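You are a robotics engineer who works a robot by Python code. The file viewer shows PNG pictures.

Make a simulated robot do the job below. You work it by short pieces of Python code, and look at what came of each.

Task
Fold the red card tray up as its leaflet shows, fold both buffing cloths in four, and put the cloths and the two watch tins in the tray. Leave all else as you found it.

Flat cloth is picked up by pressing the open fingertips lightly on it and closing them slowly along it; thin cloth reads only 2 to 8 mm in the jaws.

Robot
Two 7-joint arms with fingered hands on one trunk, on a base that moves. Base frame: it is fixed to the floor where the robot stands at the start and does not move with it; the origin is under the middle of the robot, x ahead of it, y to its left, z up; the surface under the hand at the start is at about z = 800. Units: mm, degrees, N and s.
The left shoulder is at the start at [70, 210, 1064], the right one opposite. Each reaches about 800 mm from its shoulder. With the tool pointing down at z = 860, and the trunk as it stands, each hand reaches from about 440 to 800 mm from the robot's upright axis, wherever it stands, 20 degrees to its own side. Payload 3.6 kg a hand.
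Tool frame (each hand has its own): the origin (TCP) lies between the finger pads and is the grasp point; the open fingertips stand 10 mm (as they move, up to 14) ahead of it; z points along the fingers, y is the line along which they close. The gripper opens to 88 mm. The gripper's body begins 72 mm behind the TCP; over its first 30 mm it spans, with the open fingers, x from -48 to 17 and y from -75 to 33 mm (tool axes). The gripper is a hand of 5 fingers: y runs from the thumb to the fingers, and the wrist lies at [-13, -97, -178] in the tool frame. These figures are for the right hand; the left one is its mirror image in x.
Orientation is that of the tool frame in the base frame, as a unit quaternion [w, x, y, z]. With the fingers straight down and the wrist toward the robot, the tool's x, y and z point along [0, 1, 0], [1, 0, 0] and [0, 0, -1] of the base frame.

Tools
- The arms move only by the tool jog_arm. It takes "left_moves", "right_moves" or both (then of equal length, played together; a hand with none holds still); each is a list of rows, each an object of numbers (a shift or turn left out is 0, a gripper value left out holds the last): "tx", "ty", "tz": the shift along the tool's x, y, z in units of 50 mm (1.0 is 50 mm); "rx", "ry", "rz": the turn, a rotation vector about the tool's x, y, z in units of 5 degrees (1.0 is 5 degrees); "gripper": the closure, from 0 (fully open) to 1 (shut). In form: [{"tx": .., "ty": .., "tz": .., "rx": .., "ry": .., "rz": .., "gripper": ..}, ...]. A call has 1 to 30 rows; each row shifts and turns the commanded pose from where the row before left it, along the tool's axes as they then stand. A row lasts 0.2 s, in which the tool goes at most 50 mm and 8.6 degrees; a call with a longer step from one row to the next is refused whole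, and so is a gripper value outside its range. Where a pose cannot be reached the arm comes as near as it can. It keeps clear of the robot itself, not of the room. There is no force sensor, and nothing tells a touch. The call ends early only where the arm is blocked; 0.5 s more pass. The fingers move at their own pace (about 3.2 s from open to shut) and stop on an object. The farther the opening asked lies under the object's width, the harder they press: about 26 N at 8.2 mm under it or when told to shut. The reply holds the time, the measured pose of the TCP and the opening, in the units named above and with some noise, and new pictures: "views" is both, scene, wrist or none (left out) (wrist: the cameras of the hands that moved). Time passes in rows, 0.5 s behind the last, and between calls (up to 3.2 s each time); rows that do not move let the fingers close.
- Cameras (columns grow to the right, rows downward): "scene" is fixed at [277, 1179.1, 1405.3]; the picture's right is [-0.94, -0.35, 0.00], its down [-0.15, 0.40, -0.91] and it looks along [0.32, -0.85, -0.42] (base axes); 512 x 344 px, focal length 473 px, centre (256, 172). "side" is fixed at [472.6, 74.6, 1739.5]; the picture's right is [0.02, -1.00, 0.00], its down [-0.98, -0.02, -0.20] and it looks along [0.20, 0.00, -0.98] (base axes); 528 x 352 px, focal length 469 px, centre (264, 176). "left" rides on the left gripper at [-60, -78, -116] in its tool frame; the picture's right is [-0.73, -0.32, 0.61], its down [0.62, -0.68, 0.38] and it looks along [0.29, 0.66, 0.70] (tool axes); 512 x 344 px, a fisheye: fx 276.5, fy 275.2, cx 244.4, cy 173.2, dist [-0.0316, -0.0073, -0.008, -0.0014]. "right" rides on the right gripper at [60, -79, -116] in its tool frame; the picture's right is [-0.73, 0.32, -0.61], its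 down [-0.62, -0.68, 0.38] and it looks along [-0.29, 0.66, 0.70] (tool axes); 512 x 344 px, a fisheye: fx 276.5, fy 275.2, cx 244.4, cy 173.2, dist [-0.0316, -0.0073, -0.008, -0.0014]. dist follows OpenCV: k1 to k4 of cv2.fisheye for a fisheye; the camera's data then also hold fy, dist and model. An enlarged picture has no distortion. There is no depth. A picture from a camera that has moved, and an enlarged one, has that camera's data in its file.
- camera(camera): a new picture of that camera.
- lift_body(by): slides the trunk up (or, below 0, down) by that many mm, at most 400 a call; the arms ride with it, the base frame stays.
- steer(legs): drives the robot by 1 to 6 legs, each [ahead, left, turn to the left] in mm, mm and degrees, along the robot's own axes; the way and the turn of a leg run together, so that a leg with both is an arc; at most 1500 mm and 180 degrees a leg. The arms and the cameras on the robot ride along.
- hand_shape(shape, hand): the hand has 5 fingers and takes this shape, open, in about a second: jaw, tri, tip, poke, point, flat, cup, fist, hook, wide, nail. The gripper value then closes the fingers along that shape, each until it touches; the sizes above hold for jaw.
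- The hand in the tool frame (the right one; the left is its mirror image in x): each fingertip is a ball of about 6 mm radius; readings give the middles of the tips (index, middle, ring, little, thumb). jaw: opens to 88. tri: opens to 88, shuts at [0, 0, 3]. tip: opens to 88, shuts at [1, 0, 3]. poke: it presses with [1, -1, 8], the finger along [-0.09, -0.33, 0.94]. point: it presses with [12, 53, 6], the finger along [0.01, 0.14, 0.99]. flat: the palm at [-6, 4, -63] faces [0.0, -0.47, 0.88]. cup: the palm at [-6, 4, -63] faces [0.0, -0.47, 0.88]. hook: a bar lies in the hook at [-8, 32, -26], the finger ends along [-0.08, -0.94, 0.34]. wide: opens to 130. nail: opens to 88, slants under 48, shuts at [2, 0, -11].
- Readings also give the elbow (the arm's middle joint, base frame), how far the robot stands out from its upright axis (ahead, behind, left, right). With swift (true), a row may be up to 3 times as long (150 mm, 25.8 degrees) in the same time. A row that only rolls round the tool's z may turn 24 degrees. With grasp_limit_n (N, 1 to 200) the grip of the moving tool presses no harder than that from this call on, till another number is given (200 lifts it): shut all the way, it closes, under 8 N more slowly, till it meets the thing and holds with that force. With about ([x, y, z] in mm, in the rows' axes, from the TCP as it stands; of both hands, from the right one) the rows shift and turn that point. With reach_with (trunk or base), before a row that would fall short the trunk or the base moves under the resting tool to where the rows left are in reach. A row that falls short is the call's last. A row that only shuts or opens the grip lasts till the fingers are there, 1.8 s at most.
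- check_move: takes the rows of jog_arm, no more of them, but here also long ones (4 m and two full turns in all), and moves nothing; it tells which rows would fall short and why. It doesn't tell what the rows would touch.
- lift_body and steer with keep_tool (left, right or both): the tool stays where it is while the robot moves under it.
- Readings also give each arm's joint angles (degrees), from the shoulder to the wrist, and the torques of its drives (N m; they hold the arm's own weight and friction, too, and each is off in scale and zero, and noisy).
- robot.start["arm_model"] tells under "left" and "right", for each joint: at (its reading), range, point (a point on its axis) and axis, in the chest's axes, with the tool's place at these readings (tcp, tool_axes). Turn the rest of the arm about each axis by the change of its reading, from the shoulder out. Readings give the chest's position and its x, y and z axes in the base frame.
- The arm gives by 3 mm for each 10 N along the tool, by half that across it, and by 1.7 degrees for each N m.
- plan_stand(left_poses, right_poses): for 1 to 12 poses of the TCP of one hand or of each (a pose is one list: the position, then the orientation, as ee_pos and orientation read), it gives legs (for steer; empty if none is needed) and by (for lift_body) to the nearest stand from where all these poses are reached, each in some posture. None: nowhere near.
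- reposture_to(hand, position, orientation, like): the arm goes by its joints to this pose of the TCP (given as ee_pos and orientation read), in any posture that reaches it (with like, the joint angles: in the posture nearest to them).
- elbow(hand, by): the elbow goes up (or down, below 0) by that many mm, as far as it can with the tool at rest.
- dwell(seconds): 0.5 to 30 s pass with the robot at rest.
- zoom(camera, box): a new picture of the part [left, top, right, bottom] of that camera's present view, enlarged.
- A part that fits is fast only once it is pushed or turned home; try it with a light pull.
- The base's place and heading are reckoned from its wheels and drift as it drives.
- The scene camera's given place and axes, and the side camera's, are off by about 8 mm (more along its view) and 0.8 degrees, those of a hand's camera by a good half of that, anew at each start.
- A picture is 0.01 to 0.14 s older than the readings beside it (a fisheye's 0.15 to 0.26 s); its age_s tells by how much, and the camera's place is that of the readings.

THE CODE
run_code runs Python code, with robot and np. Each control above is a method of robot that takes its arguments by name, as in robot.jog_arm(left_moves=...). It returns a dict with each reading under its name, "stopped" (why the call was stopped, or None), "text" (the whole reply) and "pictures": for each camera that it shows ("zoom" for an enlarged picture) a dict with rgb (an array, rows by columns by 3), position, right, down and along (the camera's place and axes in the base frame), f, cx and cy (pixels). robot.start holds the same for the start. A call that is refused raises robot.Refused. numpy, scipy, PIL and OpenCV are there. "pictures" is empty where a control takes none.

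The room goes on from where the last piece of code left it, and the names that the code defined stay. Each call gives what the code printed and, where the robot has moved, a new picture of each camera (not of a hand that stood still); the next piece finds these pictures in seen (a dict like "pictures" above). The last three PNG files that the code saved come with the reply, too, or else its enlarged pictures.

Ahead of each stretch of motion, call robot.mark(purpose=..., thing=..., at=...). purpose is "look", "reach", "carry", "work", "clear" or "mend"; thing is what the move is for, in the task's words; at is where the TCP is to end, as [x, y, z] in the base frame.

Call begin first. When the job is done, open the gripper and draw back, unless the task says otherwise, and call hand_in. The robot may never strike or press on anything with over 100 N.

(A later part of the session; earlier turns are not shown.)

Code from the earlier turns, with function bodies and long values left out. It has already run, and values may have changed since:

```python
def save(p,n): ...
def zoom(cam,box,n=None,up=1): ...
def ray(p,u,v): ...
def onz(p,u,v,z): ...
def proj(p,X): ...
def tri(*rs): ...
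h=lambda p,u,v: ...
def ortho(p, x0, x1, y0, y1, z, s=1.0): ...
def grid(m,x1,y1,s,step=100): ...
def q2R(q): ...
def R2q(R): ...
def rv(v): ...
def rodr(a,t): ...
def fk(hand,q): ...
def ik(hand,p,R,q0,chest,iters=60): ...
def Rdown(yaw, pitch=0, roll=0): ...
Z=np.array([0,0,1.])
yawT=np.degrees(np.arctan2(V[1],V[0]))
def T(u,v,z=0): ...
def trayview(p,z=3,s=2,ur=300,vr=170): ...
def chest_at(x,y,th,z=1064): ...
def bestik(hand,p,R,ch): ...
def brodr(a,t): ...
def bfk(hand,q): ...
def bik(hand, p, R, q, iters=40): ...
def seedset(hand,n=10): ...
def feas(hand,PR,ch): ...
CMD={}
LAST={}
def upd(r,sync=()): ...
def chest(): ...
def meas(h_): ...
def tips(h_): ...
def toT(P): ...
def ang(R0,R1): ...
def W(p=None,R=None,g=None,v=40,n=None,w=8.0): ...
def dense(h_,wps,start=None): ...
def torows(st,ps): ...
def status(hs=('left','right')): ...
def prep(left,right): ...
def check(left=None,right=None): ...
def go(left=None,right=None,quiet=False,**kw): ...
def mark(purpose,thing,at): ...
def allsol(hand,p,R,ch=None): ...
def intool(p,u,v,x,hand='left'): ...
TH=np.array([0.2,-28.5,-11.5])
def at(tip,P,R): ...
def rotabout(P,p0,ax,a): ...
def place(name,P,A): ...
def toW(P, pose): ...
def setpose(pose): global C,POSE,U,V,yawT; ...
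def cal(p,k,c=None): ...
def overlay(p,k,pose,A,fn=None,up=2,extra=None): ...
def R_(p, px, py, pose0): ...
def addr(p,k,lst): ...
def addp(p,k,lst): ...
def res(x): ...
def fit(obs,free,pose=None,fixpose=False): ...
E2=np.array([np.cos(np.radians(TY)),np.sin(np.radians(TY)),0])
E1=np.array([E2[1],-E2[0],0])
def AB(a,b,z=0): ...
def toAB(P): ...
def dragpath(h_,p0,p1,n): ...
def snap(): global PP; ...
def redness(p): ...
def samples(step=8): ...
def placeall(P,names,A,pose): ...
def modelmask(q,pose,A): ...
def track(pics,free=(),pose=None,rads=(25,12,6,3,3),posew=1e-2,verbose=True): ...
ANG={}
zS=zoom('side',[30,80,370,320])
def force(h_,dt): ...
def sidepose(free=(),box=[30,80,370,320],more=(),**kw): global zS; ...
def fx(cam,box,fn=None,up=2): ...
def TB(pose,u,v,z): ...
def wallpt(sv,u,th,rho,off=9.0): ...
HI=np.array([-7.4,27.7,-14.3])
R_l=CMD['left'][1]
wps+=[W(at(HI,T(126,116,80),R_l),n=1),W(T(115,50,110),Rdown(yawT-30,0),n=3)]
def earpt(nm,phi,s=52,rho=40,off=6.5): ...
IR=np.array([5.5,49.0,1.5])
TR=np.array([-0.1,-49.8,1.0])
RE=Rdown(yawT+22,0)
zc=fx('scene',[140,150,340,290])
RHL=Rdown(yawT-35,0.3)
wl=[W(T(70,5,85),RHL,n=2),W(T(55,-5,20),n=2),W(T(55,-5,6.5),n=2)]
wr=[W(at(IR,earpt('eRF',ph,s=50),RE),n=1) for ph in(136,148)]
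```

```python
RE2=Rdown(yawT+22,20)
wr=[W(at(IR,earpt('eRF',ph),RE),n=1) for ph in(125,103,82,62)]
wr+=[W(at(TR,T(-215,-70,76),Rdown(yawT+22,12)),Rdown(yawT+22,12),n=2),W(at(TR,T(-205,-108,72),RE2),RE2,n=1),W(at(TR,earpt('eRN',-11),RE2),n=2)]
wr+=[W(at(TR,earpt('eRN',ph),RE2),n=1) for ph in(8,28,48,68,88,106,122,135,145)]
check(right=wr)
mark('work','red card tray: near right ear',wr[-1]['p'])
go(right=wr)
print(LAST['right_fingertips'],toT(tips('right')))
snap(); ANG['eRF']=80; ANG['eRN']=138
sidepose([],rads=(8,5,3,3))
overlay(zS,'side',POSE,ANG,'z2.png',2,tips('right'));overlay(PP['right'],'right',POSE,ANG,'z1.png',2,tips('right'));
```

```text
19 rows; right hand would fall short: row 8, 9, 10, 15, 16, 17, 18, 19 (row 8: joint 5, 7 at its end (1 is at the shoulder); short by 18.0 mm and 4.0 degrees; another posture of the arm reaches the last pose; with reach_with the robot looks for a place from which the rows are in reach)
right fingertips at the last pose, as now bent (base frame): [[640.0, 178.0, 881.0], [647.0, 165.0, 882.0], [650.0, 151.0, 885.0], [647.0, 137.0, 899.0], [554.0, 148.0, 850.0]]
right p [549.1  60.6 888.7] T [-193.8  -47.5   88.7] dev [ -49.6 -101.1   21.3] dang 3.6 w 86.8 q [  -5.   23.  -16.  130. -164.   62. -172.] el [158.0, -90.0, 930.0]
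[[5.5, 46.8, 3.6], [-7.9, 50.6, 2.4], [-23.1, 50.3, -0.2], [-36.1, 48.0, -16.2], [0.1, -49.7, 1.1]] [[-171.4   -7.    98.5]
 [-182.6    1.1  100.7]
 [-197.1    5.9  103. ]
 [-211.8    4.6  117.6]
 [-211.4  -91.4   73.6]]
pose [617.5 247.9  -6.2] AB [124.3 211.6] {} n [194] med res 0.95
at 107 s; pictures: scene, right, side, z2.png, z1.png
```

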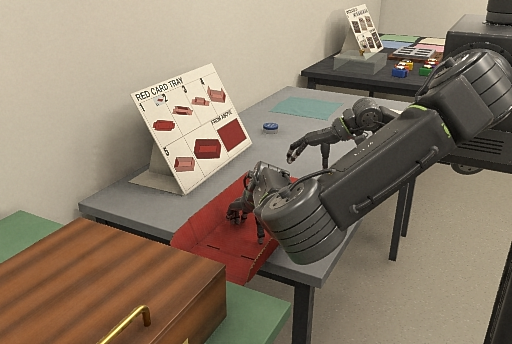

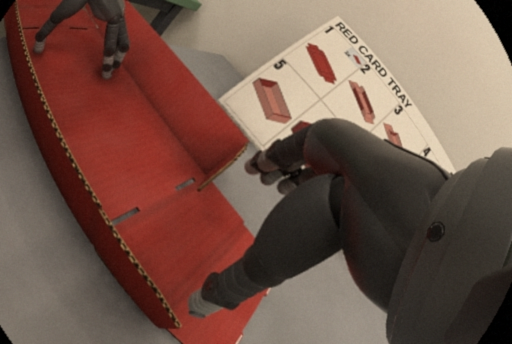

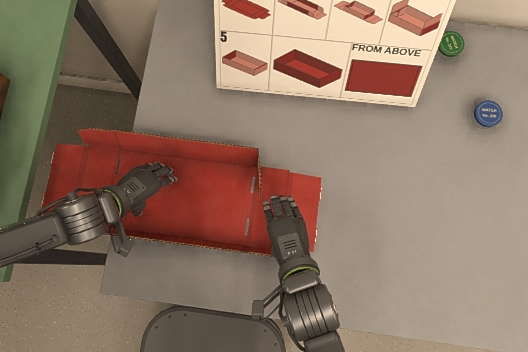

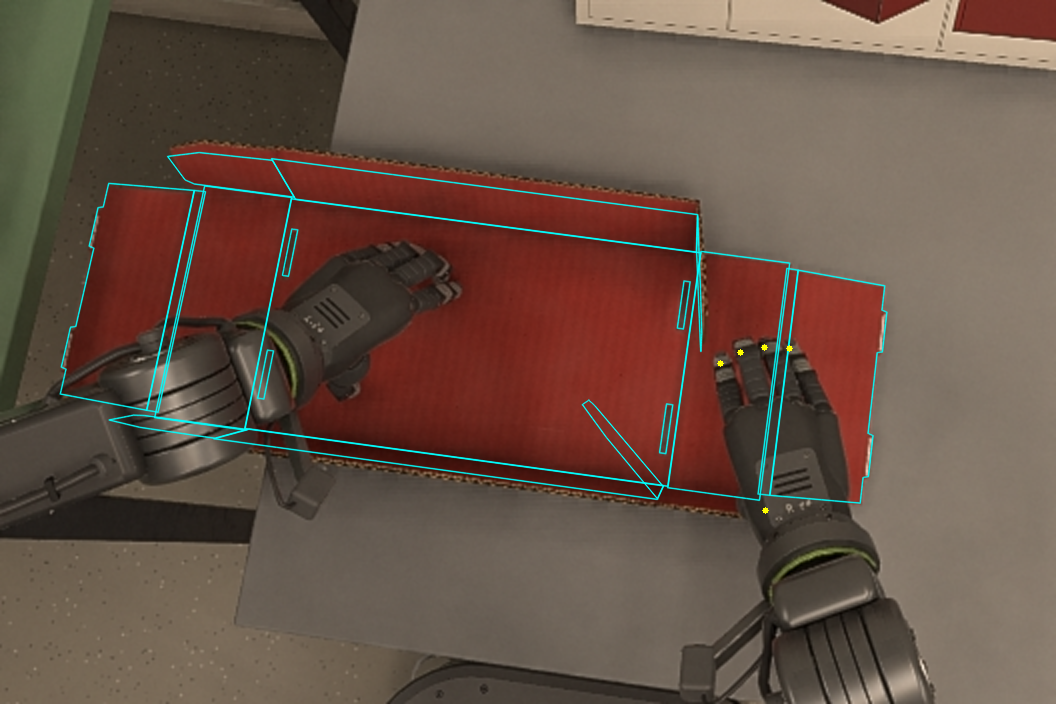

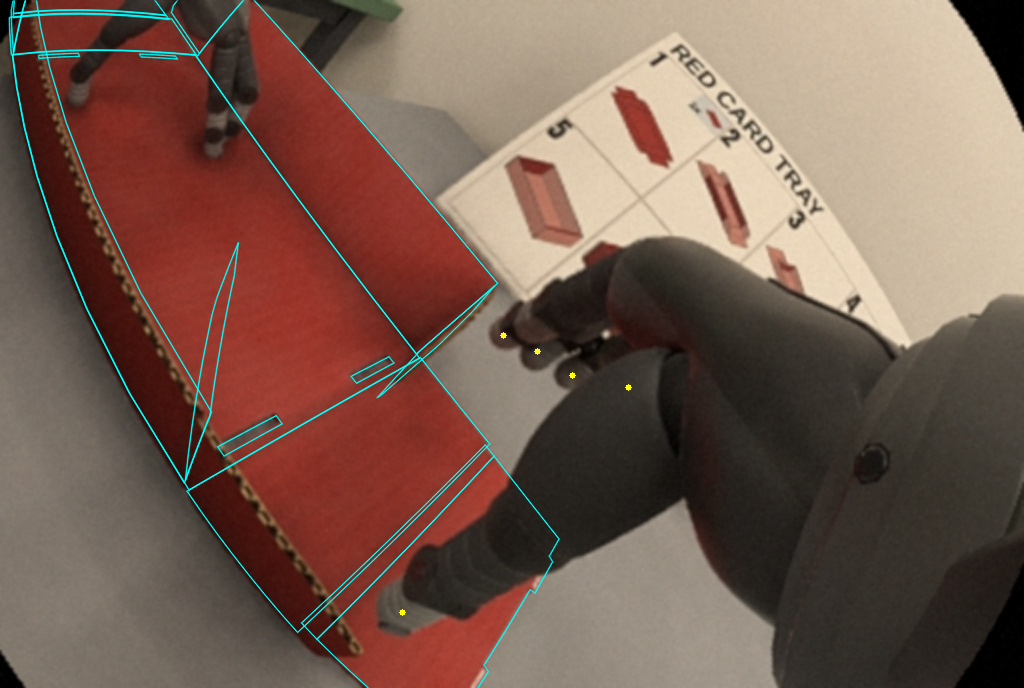

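```python
upd(LAST,('right',))
def go(left=None,right=None,quiet=False,force=False,**kw):
    D,n=prep(left,right)
    for a in range(0,n,30):
        mv={h_+'_moves':torows(CMD[h_],d[a:a+30]) for h_,d in D.items()}
        if not force:
            t=robot.check_move(**mv)['text']
            if 'every row is in reach' not in t: print(t); raise RuntimeError('not in reach (rows from %d not run)'%a)
        r=robot.jog_arm(**mv,**kw); upd(r)
        for h_,d in D.items(): CMD[h_]=list(d[min(a+30,n)-1])
        if r['stopped'] or any(np.linalg.norm(meas(h_)[0]-CMD[h_][0])>25 for h_ in D):
            print('STOPPED',r['stopped'],r['text'][:400]); upd(r,D.keys()); status(D.keys()); raise RuntimeError('stopped')
    if not quiet: status(D.keys())
    return r
def ikpath(hand,PR,q=None,ch=None):
    cp,cR=ch or chest(); q=np.array([LAST[hand+'_joint angles'] if q is None else q],float)
    for p,R in PR:
        q,mg,el=bik(hand,(cR.T@(p-cp))[None],(cR.T@R)[None],q,50); print('  ',toT(p).round(),q[0].round(),'mg %.0f'%mg[0],(cR@el[0]+cp).round())
PRs=[(at(TR,earpt('eRN',ph),RE2),RE2) for ph in(-10,70,140)]+[(T(-200,0,60),Rdown(yawT+50,10)),(T(-330,0,0),Rdown(yawT+90,25)),(T(-220,0,80),Rdown(yawT+90,10)),(T(-140,0,30),Rdown(yawT+90,0))]
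print('A');ikpath('right',PRs); print('flip'); ikpath('right',PRs,[10,40,-30,125,20,-60,5])
qa=np.array(LAST['right_joint angles']); cp,cR=chest()
qb=bik('right',(cR.T@(at(TR,earpt('eRN',-11)+95*Z,RE2)-cp))[None],(cR.T@RE2)[None],np.array([[10,40,-30,125,20,-60,5.]]),60)[0][0]; print(qb)
for t in np.linspace(0,1,9):
    pp,RR,Ps,As=fk('right',qa+(qb-qa)*t); P_=cR@pp+cp; ex=np.array([[0,-50,8],[0,55,8],[-48,50,-10],[60,-79,-116]])@(cR@RR).T+P_; print(toT(P_).round(),toT(ex)[:,2].round())
```

```text
A
   [-175.  -64.   57.] [ -12.   27.  -18.  126. -163.   49. -171.] mg -43 [ 119. -105.  940.]
   [-152.   -1.   69.] [   1.   22.  -23.  117. -163.   52. -171.] mg -48 [185. -87. 930.]
   [-91.  -6.  68.] [   3.   19.  -27.  114. -163.   51. -171.] mg -79 [198. -69. 924.]
   [-200.    0.   60.] [  82.   52. -117.  106. -134.   14. -146.] mg 26 [ 343. -227. 1174.]
   [-330.   -0.    0.] [  75.   38. -142.   47. -160.  -73. -138.] mg 4 [ 383. -179. 1130.]
   [-220.    0.   80.] [  98.   36. -146.   84. -163.  -36. -128.] mg -52 [ 405. -173. 1229.]
   [-140.    0.   30.] [  95.   22. -146.   86. -163.  -20. -121.] mg -44 [ 445. -109. 1220.]
flip
   [-175.  -64.   57.] [ -6.  32. -29. 127.   4. -50.  25.] mg 17 [ 148. -128.  948.]
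   [-152.   -1.   69.] [ 10.  29. -35. 117.   7. -53.  27.] mg 27 [ 220. -119.  948.]
   [-91.  -6.  68.] [ 12.  21. -42. 115.  -1. -57.  30.] mg 24 [240. -78. 935.]
   [-200.    0.   60.] [ 33.  50. -54. 106.  60. -41.  -7.] mg 38 [ 273. -212. 1047.]
   [-330.   -0.    0.] [  49.   44.  -75.   47.  144.  -76. -116.] mg 5 [ 329. -193. 1068.]
   [-220.    0.   80.] [ 67.  50. -89.  86. 124. -51. -77.] mg 30 [ 342. -217. 1132.]
   [-140.    0.   30.] [ 70.  35. -99.  83. 109. -43. -58.] mg 38 [ 397. -160. 1123.]
[ 14.8  46.6 -40.8 139.8  10.6 -65.9  43. ]
[-194.  -50.   90.] [ 68.  98. 114. 179.]
[-106.  -64.  166.] [144. 179. 157. 257.]
[-71. -86. 262.] [261. 264. 216. 323.]
[-88. -88. 345.] [367. 331. 287. 343.]
[-132.  -61.  382.] [411. 365. 353. 311.]
[-171.  -21.  363.] [376. 360. 385. 255.]
[-186.    2.  300.] [285. 317. 361. 216.]
[-183.  -12.  221.] [188. 246. 282. 212.]
[-174.  -65.  152.] [127. 163. 178. 234.]
at 107 s; pictures: none, as the robot has not moved
```

```python
pt=at(TR,earpt('eRN',-12)+65*Z,RE2)
mark('reach','red card tray: near right ear',pt)
try:
    r=upd(robot.reposture_to(hand='right',position=pt.tolist(),orientation=R2q(RE2),like=[12,44,-40,136,10,-62,38]),('right',)); print(r['stopped']); status()
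except robot.Refused as e: print('REFUSED',e)
```

```text
None
left p [616.2 301.5 811.5] T [53.2 -7.  11.5] dev [ 0.2 -2.4  5. ] dang 1.3 w 78.1 q [ 46.  47. -78. 106.  34. -44.  36.] el [410.0, 624.0, 1064.0]
right p [533.5  82.3 921. ] T [-173.7  -65.6  121. ] dev [0. 0. 0.] dang 0.0 w 86.8 q [  7.  44. -38. 137.   6. -61.  40.] el [198.0, -182.0, 987.0]
at 112 s; pictures: scene, right, side
```

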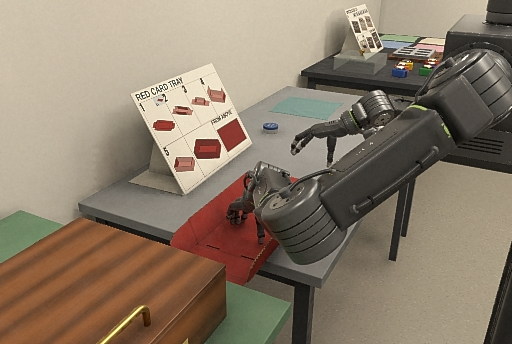

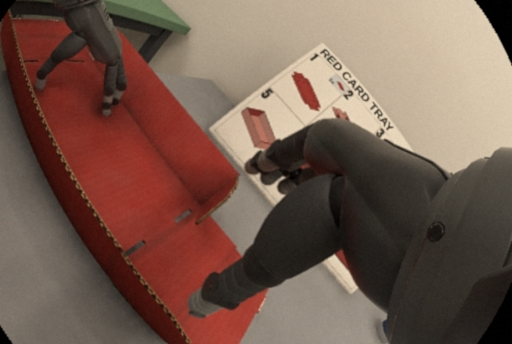

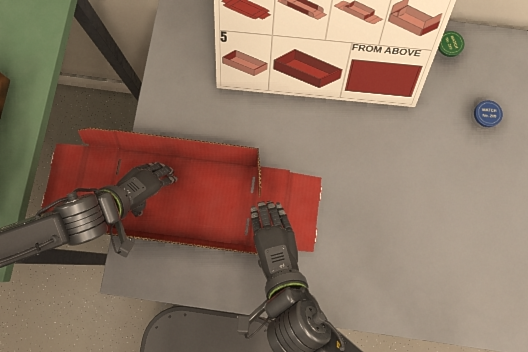

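```python
wr=[W(at(TR,earpt('eRN',-11,56,33),RE2),RE2,n=2)]
wr+=[W(at(TR,earpt('eRN',ph,56,33),RE2),n=1) for ph in(8,28,48,68,88,106,122,133,139)]
mark('work','red card tray: near right ear',wr[-1]['p'])
go(right=wr)
print(LAST['right_fingertips'],toT(tips('right')))
snap(); ANG['eRF']=78; ANG['eRN']=138; ANG['wF']=73
sidepose([],rads=(8,5,3,3))
overlay(zS,'side',POSE,ANG,'z2.png',2,tips('right'));overlay(PP['right'],'right',POSE,ANG,'z1.png',2,tips('right'));
```

```text
right p [605.1 159.3 861.3] T [-89.4  -2.7  61.3] dev [-1.1 -0.3 -0.4] dang 0.4 w 85.9 q [ 16.  24. -47. 114.  -2. -57.  37.] el [255.0, -95.0, 945.0]
[[4.9, 50.4, 2.0], [-9.4, 49.8, 4.8], [-23.1, 50.3, -0.2], [-36.1, 48.0, -16.2], [0.1, -49.7, 1.1]] [[ -66.8   40.    76.3]
 [ -79.9   45.7   73.5]
 [ -93.    49.8   78.5]
 [-107.9   47.6   92.8]
 [-106.8  -45.8   43.6]]
pose [619.6 246.4  -4.7] AB [125.5 213.9] {} n [179] med res 0.66
at 117 s; pictures: scene, right, side, z2.png, z1.png
```

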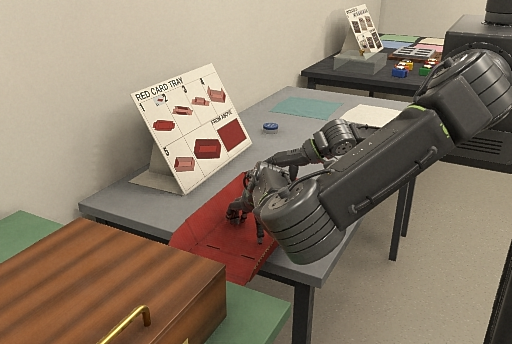

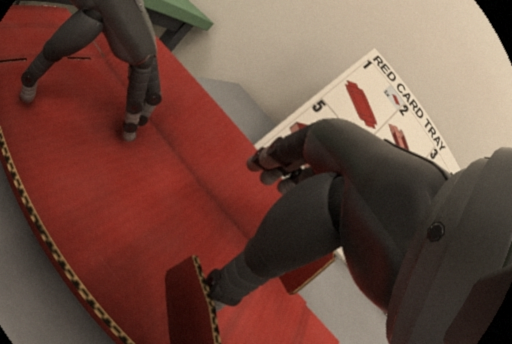

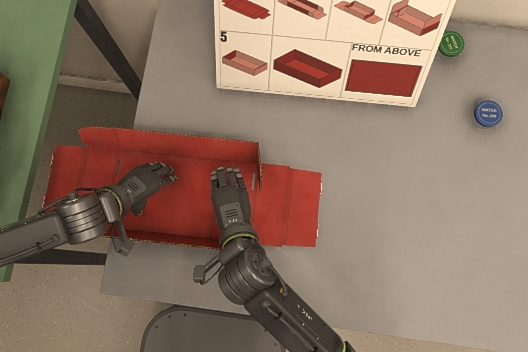

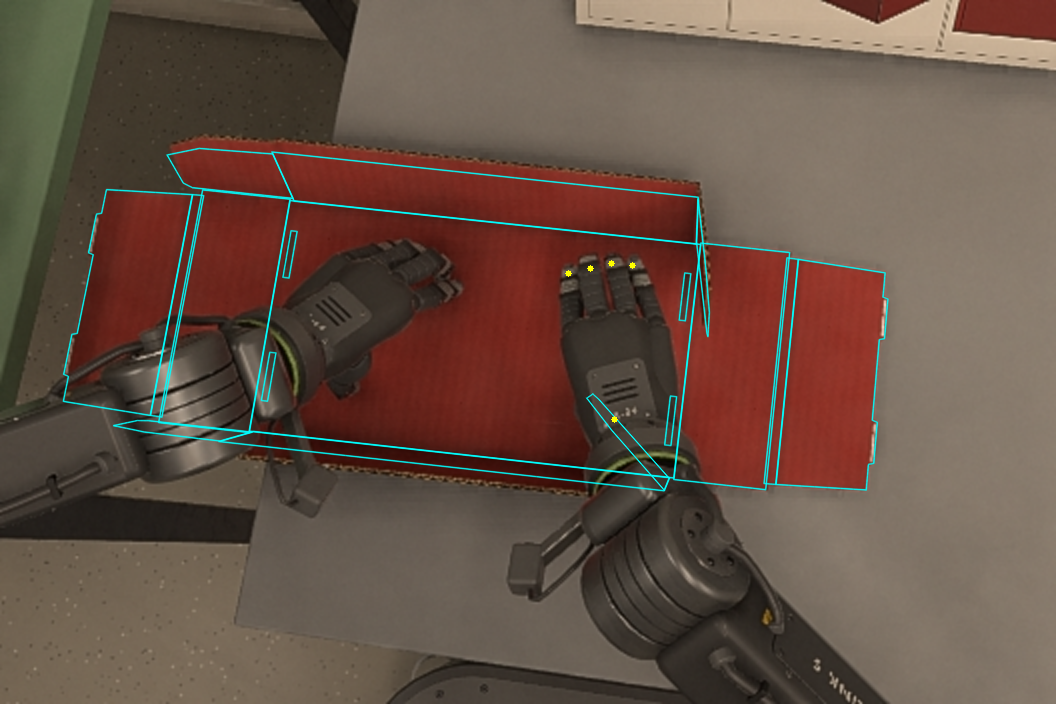

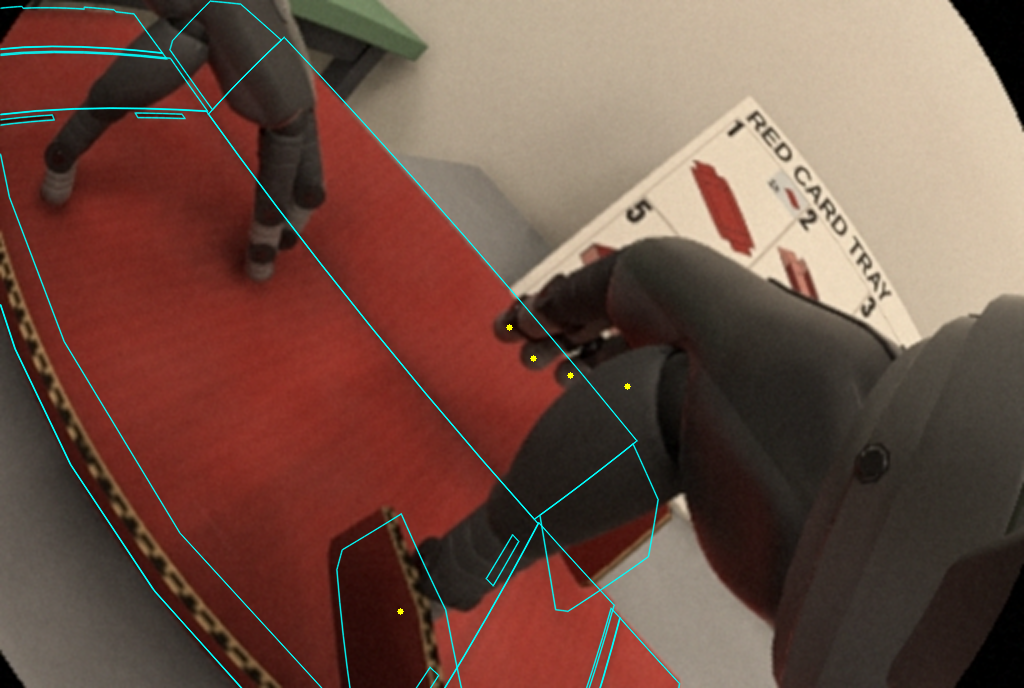

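```python
ANG.update(wF=65,wN=72)
RE3=Rdown(yawT+28,22)
wr=[W(at(TR,earpt('eRN',120,56,42),RE2),n=1),W(at(TR,earpt('eRN',100,56,58),RE3),RE3,n=1),W(at(TR,earpt('eRN',88,56,82),RE3),n=1)]
RHR=Rdown(yawT+40,0.3)
wr+=[W(AB(300,205,125),RHR,n=5)]
lp=CMD['left'][0]+118*E1-8*E2
wl=[W(n=3),W(CMD['left'][0]+8*E1,n=1),W(lp-6*E1,n=5),W(lp,n=1)]
mark('carry','red card tray',lp)
go(left=wl,right=wr)
ANG['eRN']=78
snap(); sidepose([],pose=POSE+np.r_[(105*E1-8*E2)[:2],0],box=[60,80,420,320])
overlay(zS,'side',POSE,ANG,'z2.png',2,tips('left'));overlay(PP['right'],'right',POSE,ANG,'z1.png',2,tips('right'));
```

```text
left p [596.4 186.2 810.9] T [-61.9 -18.1  10.9] dev [ 1.5 -1.3  4.4] dang 1.2 w 87.7 q [ 46.  29. -79. 102.  24. -56.  45.] el [438.0, 538.0, 1024.0]
right p [590.8  74.3 925.6] T [-173.9  -14.5  125.6] dev [-0.5  0.3  0.6] dang 0.4 w 88.0 q [ 38.  42. -47. 116.  50. -70.  13.] el [309.0, -187.0, 1038.0]
pose [599.2 136.8  -6.8] AB [236.7 205.9] {} n [194] med res 0.65
at 120 s; pictures: scene, right, left, side, z2.png, z1.png
```

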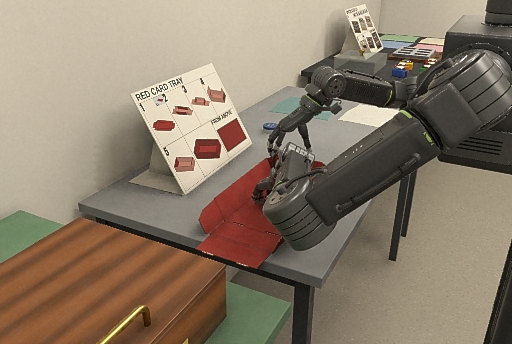

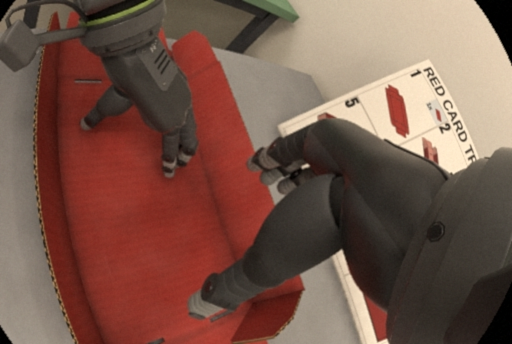

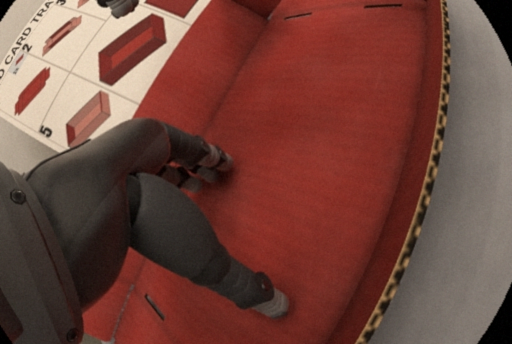

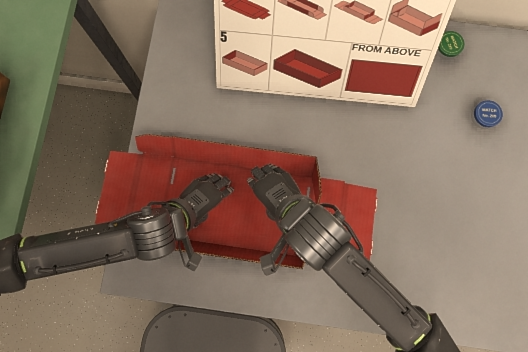

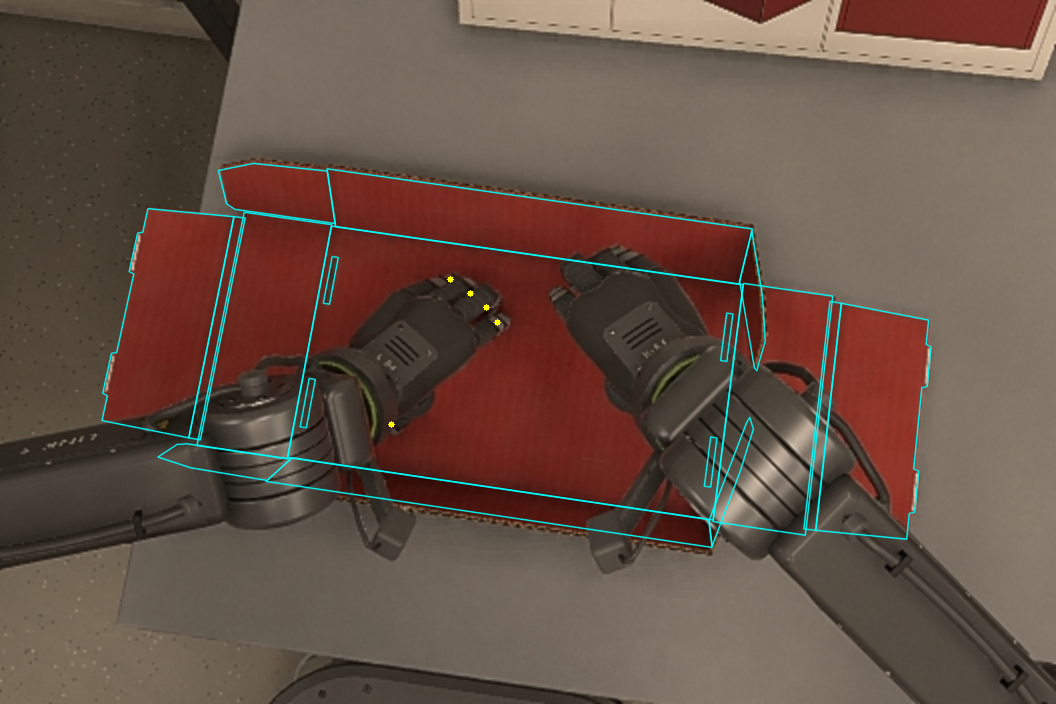

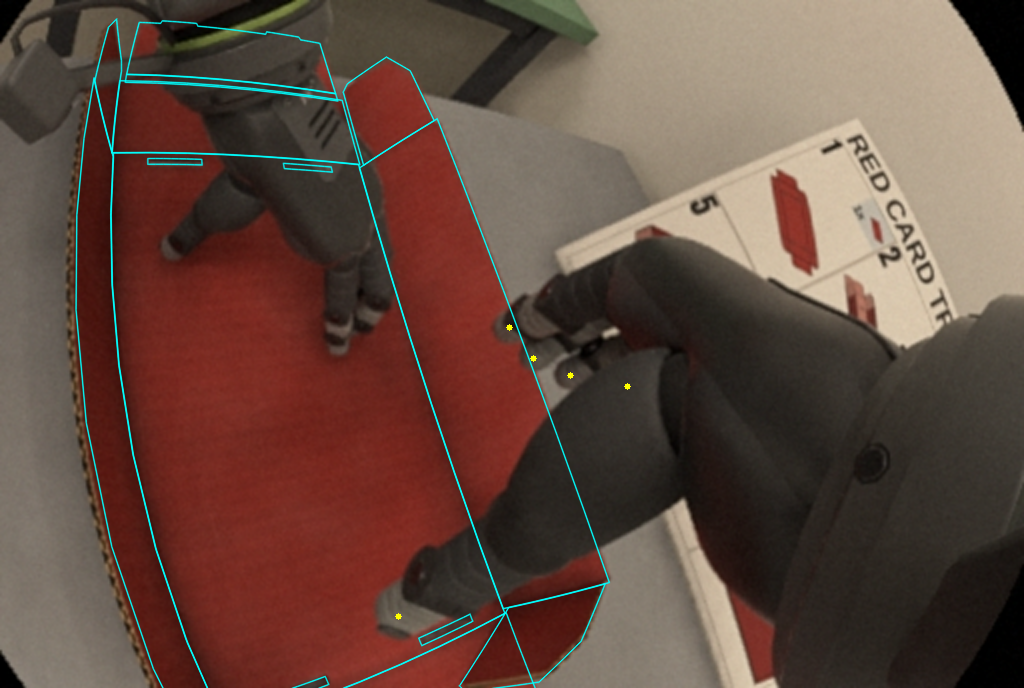

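```python
IL=np.array([-4.5,49.3,2.0]); TL=np.array([0.7,-50.5,1.4])
REL=Rdown(yawT-22,0); RHR=Rdown(yawT+40,0.6)
wl=[W(T(60,-3,50),n=1),W(T(95,15,100),n=2),W(at(IL,earpt('eLF',-18)+45*Z,REL),REL,n=3),W(at(IL,earpt('eLF',-16,54,37),REL),n=2)]
wl+=[W(at(IL,earpt('eLF',ph,54,37),REL),n=1) for ph in(6,27,48,68,88,106,122,134,143)]
wr=[W(n=1),W(T(-52,-3,25),RHR,n=4),W(T(-52,-3,6),n=2)]
mark('work','red card tray: far left ear',wl[-1]['p'])
go(left=wl,right=wr)
print(LAST['left_fingertips'],toT(tips('left')))
snap(); ANG['eLF']=138
sidepose([],rads=(8,5,3,3),box=[60,80,420,320])
overlay(zS,'side',POSE,ANG,'z2.png',2,tips('left'));overlay(PP['left'],'left',POSE,ANG,'z1.png',2,tips('left'));
```

```text
left p [631.4 260.4 855. ] T [126.6  17.3  55. ] dev [ 0.4 -1.2 -0.5] dang 0.3 w 86.8 q [ 48.  38. -72. 108.  29. -63.  48.] el [432.0, 585.0, 1050.0]
right p [589.7  85.1 811.3] T [-52.5  -3.3  11.3] dev [-0.4 -0.4  5.3] dang 0.6 w 80.0 q [ 28.  38. -52. 104.  37. -54.  12.] el [283.0, -162.0, 997.0]
[[-4.4, 46.9, 2.8], [8.2, 50.5, 2.5], [23.1, 50.3, 0.0], [36.6, 47.3, -15.9], [-0.2, -51.0, 1.1]] [[104.8  59.1  52.3]
 [115.1  67.2  52.6]
 [129.   72.6  55.2]
 [142.6  74.9  71.1]
 [145.6 -30.   53.8]]
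pose [599.5 135.8  -6.9] AB [237.7 206.2] {} n [146] med res 0.40
at 127 s; pictures: scene, right, left, side, z2.png, z1.png
```

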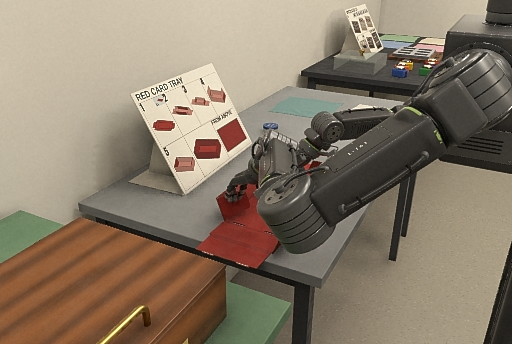

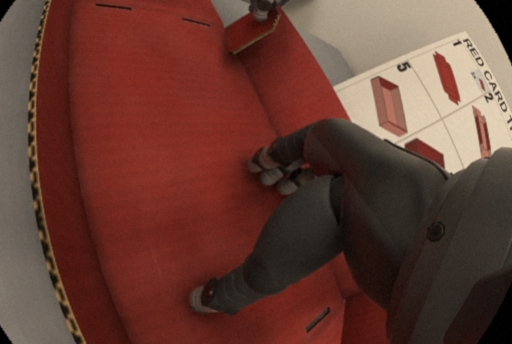

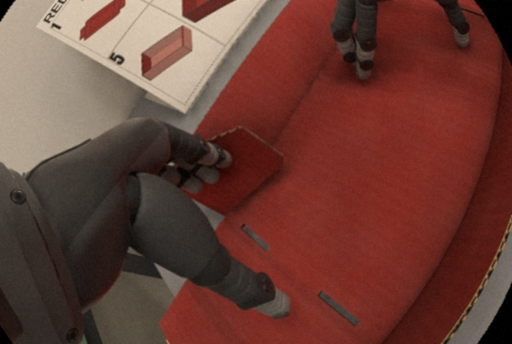

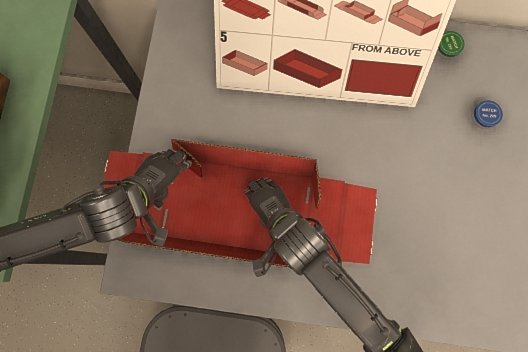

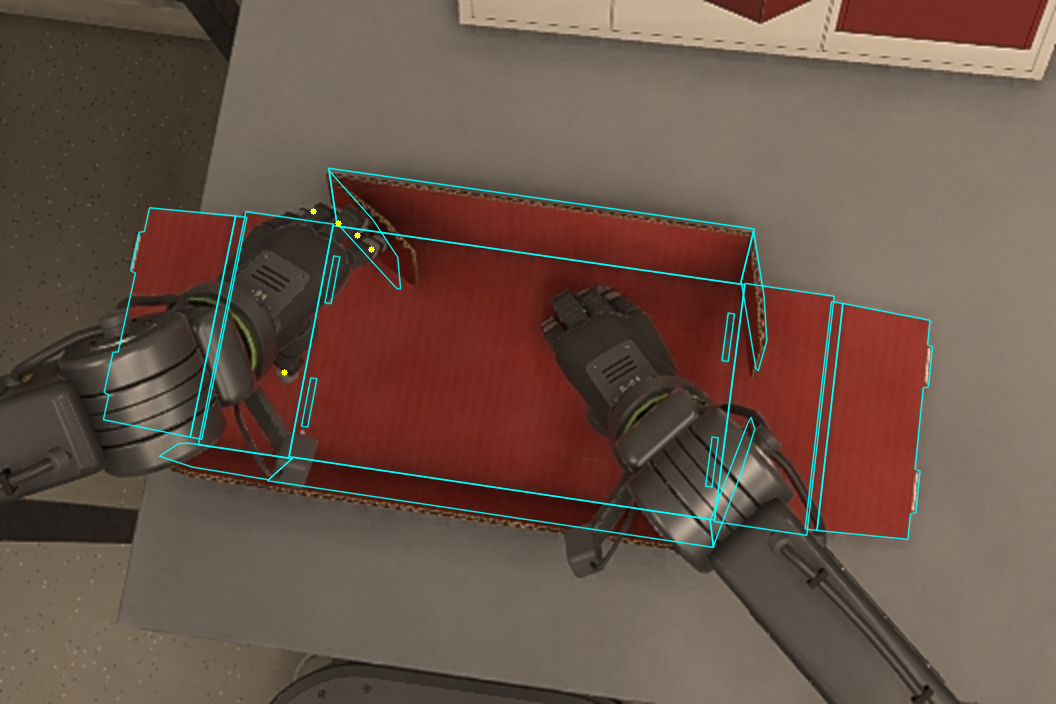

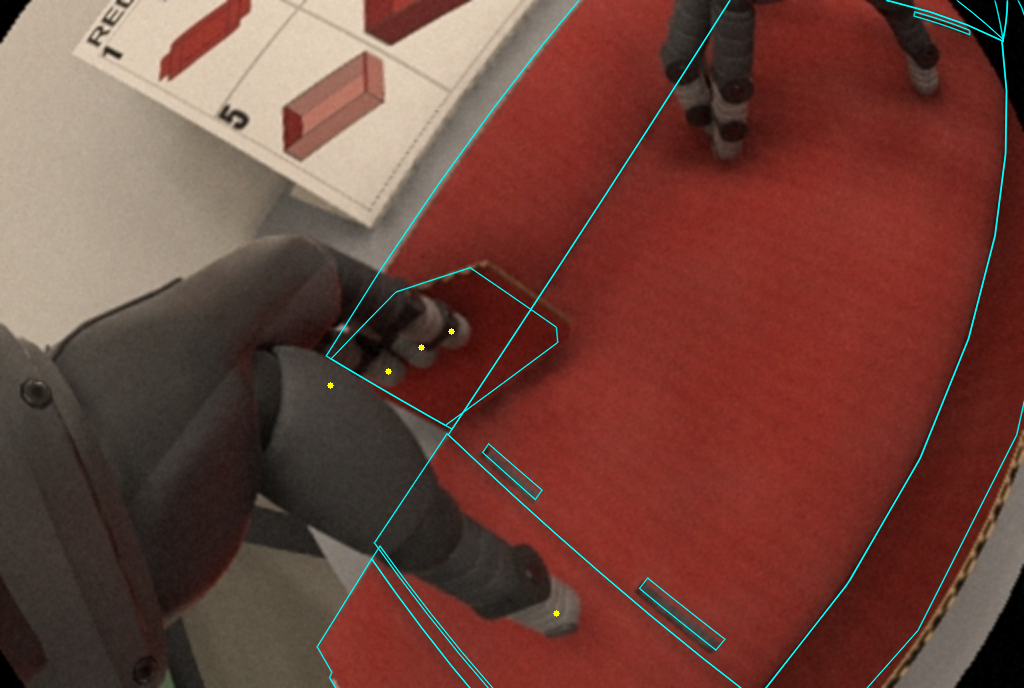

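```python
ANG.update(wF=69,wN=68)
wl=[W(at(IL,earpt('eLF',122,54,48),REL),n=1),W(at(IL,earpt('eLF',104,54,66),REL),n=1),W(at(IL,T(130,80,100),REL),n=1),W(at(IL,T(95,122,82),REL),n=2),
    W(at(IL,wallpt(1,90,60,49),REL),n=1),W(at(IL,wallpt(1,90,78,48),REL),n=1),W(at(IL,wallpt(1,90,93,48),REL),n=1),W(at(IL,wallpt(1,90,95,48),REL),n=1),W(at(IL,wallpt(1,90,74,52),REL),n=1),W(at(IL,T(100,108,95),REL),n=1)]
REL2=Rdown(yawT-22,27)
wl+=[W(at(TL,T(195,-85,92),REL2),REL2,n=4),W(at(TL,earpt('eLN',-17,56,36)+38*Z,REL2),n=1),W(at(TL,earpt('eLN',-14,56,36),REL2),n=1)]
wl+=[W(at(TL,earpt('eLN',ph,56,36),REL2),n=1) for ph in(7,28,48,68,88,106,122,133,141)]
mark('work','red card tray: near left ear',wl[-1]['p'])
go(left=wl)
print(LAST['left_fingertips'],toT(tips('left')))
snap(); ANG.update(eLF=84,eLN=143,wF=78)
sidepose([],rads=(8,5,3,3),box=[60,80,420,320])
overlay(zS,'side',POSE,ANG,'z2.png',2,tips('left'));overlay(PP['right'],'right',POSE,ANG,'z1.png',2,tips('left'));
```

```text
left p [595.9 223.3 876. ] T [ 86.4 -14.   76. ] dev [ 0.4 -1.3 -0.5] dang 0.4 w 79.7 q [ 30.  39. -70. 120. -14. -55.  67.] el [374.0, 596.0, 1002.0]
[[-5.0, 48.1, 2.3], [8.2, 50.5, 2.5], [23.1, 50.3, 0.0], [36.6, 47.3, -15.9], [-1.2, -49.5, 0.3]] [[ 65.1  24.7  95.8]
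 [ 76.4  31.7  96.8]
 [ 90.7  36.2  99. ]
 [106.9  32.1 111.9]
 [102.1 -55.1  53.2]]
pose [599.8 137.   -7. ] AB [236.5 206.5] {} n [187] med res 0.99
at 135 s; pictures: scene, left, side, z2.png, z1.png
```

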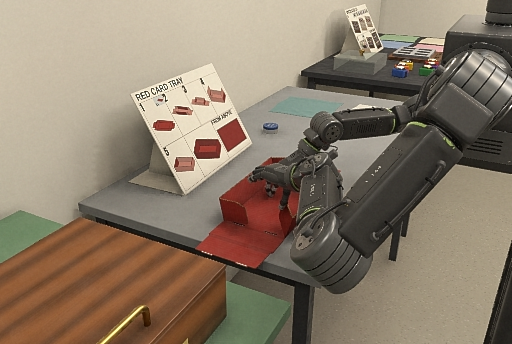

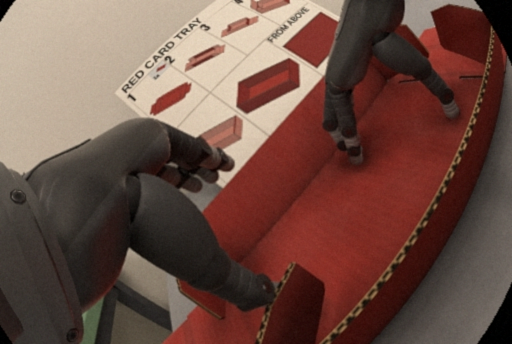

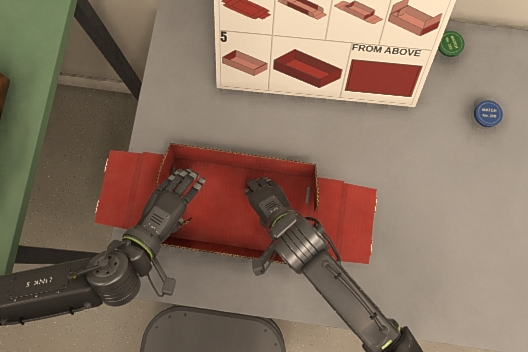

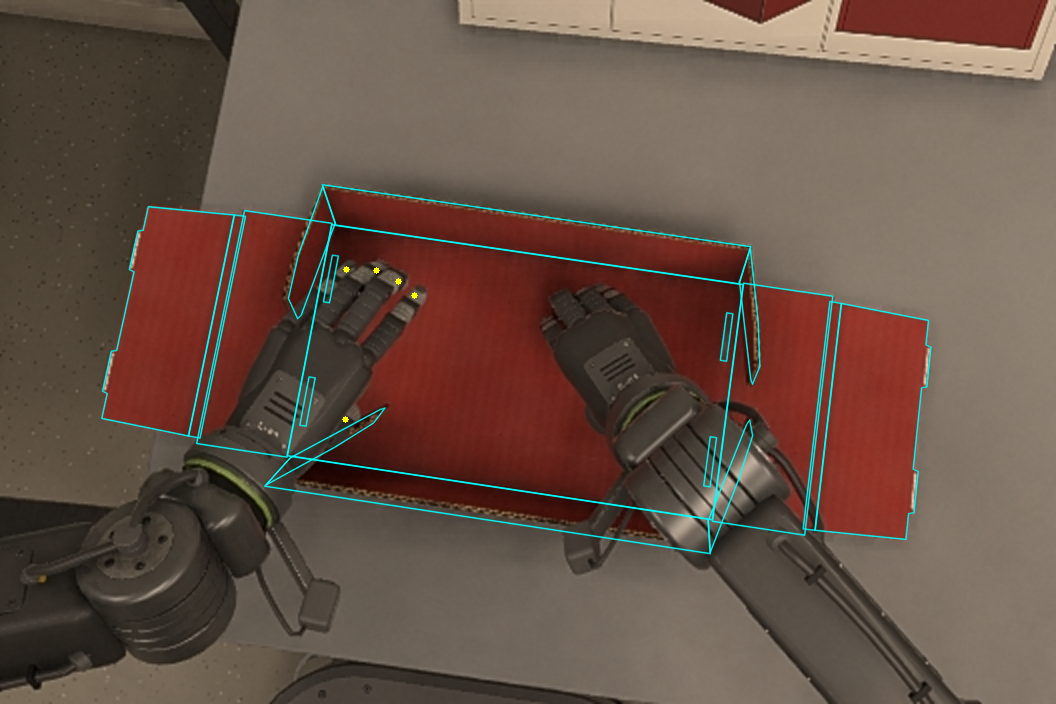

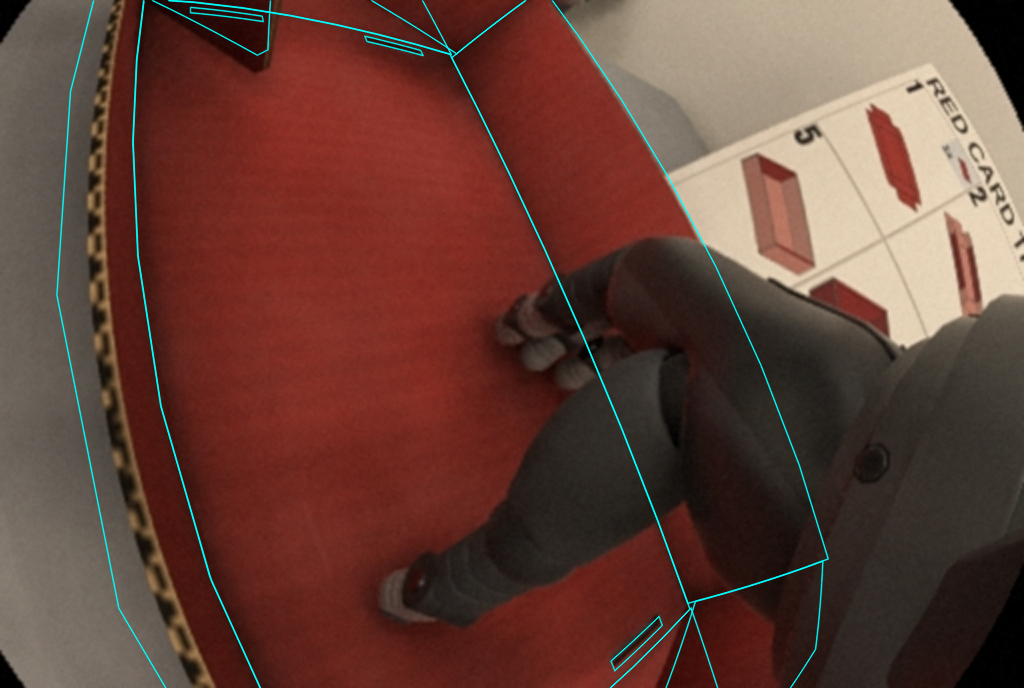

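```python
status()
ANG.update(wF=79,wN=76)
def flappt(e,thb,s,rho,v=0,off=6.5):
    su=1 if e=='L' else -1
    return toW(place('i'+e,[(su*(214.5+rho),v,-off)],{'o'+e:thb,'s'+e:s*0.55,'i'+e:s*0.45}),POSE)[0]
RF=Rdown(yawT-72,23)
S1=[(0,0,53,23),(6,5,53,23),(14,14,53,22),(22,24,52,20),(30,34,51,17),(38,44,50,14),(46,53,49,11),(56,58,48,8),(66,62,47,5),(76,64,46,2),(84,66,46,0),(90,68,46,0)]
PRs=[(at(TH,T(290,0,30),RF),RF),(at(TH,T(287,0,-10),RF),RF)]+[(at(TH,flappt('L',a_,b_,c_),Rdown(yawT-72,d_)),Rdown(yawT-72,d_)) for a_,b_,c_,d_ in S1[::3]+S1[-1:]]
ikpath('left',PRs)
print('wrist AB',toAB(PRs[1][0]+RF@np.array([13,-97,-178])))
print([toT(flappt('L',*s_[:3]))[[0,2]].round().tolist() for s_ in S1])
wl=[W(at(TL,earpt('eLN',122,56,46),REL2),n=1),W(at(TL,earpt('eLN',104,56,64),REL2),n=1),W(at(TL,T(160,-40,104),REL2),n=1),W(at(TH,T(268,-5,88),RF),RF,n=7)]
mark('reach','red card tray: left end wall',at(TH,T(290,0,28),RF))
go(left=wl,quiet=True)
upd(robot.hand_shape(shape='nail',hand='left')); CMD['left'][2]=0.
go(left=[W(at(TH,T(284,0,60),RF),g=0.5,n=3),W(at(TH,T(290,0,28),RF),n=4)])
print(LAST['left_fingertips'],toT(tips('left')))
snap(); ANG.update(eLF=82,eLN=82)
sidepose([],rads=(8,5,3,3),box=[60,80,420,320])
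overlay(zS,'side',POSE,ANG,'z2.png',2,tips('left'));overlay(PP['left'],'left',POSE,ANG,'z1.png',2,tips('left'));
```

```text
left p [595.9 223.3 876. ] T [ 85.2 -14.4  76. ] dev [ 0.4 -1.3 -0.5] dang 0.4 w 79.7 q [ 30.  39. -70. 120. -14. -55.  67.] el [374.0, 596.0, 1002.0]
right p [590.1  85.7 811.7] T [-52.1  -3.4  11.7] dev [0.  0.2 5.7] dang 0.8 w 80.0 q [ 28.  38. -52. 104.  37. -54.  12.] el [283.0, -162.0, 997.0]
   [261.   9.  31.] [  69.   56. -110.   79.   -7.   38.   65.] mg 37 [ 420.  656. 1140.]
   [258.   9.  -9.] [  60.   52. -103.   72.   -9.   39.   62.] mg 42 [ 420.  641. 1107.]
   [238.   9.  -6.] [  59.   52. -101.   75.  -12.   36.   65.] mg 45 [ 420.  639. 1104.]
   [222.   9.  60.] [  71.   57. -105.   89.  -25.   30.   85.] mg 42 [ 421.  658. 1148.]
   [163.   9.  99.] [  86.   50. -115.   99.  -54.   23.  124.] mg 32 [ 456.  630. 1191.]
   [101.   9.  96.] [  97.   33. -127.   98.  -69.   19.  154.] mg 18 [ 500.  556. 1231.]
   [74.  9. 85.] [ 100.   24. -134.   96.  -63.   13.  155.] mg 13 [ 513.  511. 1249.]
wrist AB [-176.5  183.2  116.5]
[[268.0, -6.0], [268.0, 11.0], [263.0, 37.0], [252.0, 61.0], [235.0, 81.0], [214.0, 96.0], [192.0, 104.0], [169.0, 109.0], [147.0, 109.0], [128.0, 106.0], [113.0, 102.0], [102.0, 96.0]]
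left p [641.2 392.8 829.3] T [259.   10.   29.3] dev [ 0.5 -1.8  0.7] dang 0.1 w 43.4 q [  81.   53. -128.   80.   12.   37.   52.] el [441.0, 645.0, 1165.0]
[[-0.4, 27.6, -10.9], [8.2, -2.6, -39.0], [21.4, -5.9, -46.0], [30.8, -6.4, -51.8], [-1.2, -28.5, -11.7]] [[238.7  16.1  50.1]
 [278.2  12.4  64.2]
 [287.8  23.2  69.4]
 [293.3  31.3  74.5]
 [287.9  -0.6  29. ]]
pose [599.6 137.   -7. ] AB [236.5 206.2] {} n [221] med res 0.85
at 143 s; pictures: scene, left, side, z2.png, z1.png
```

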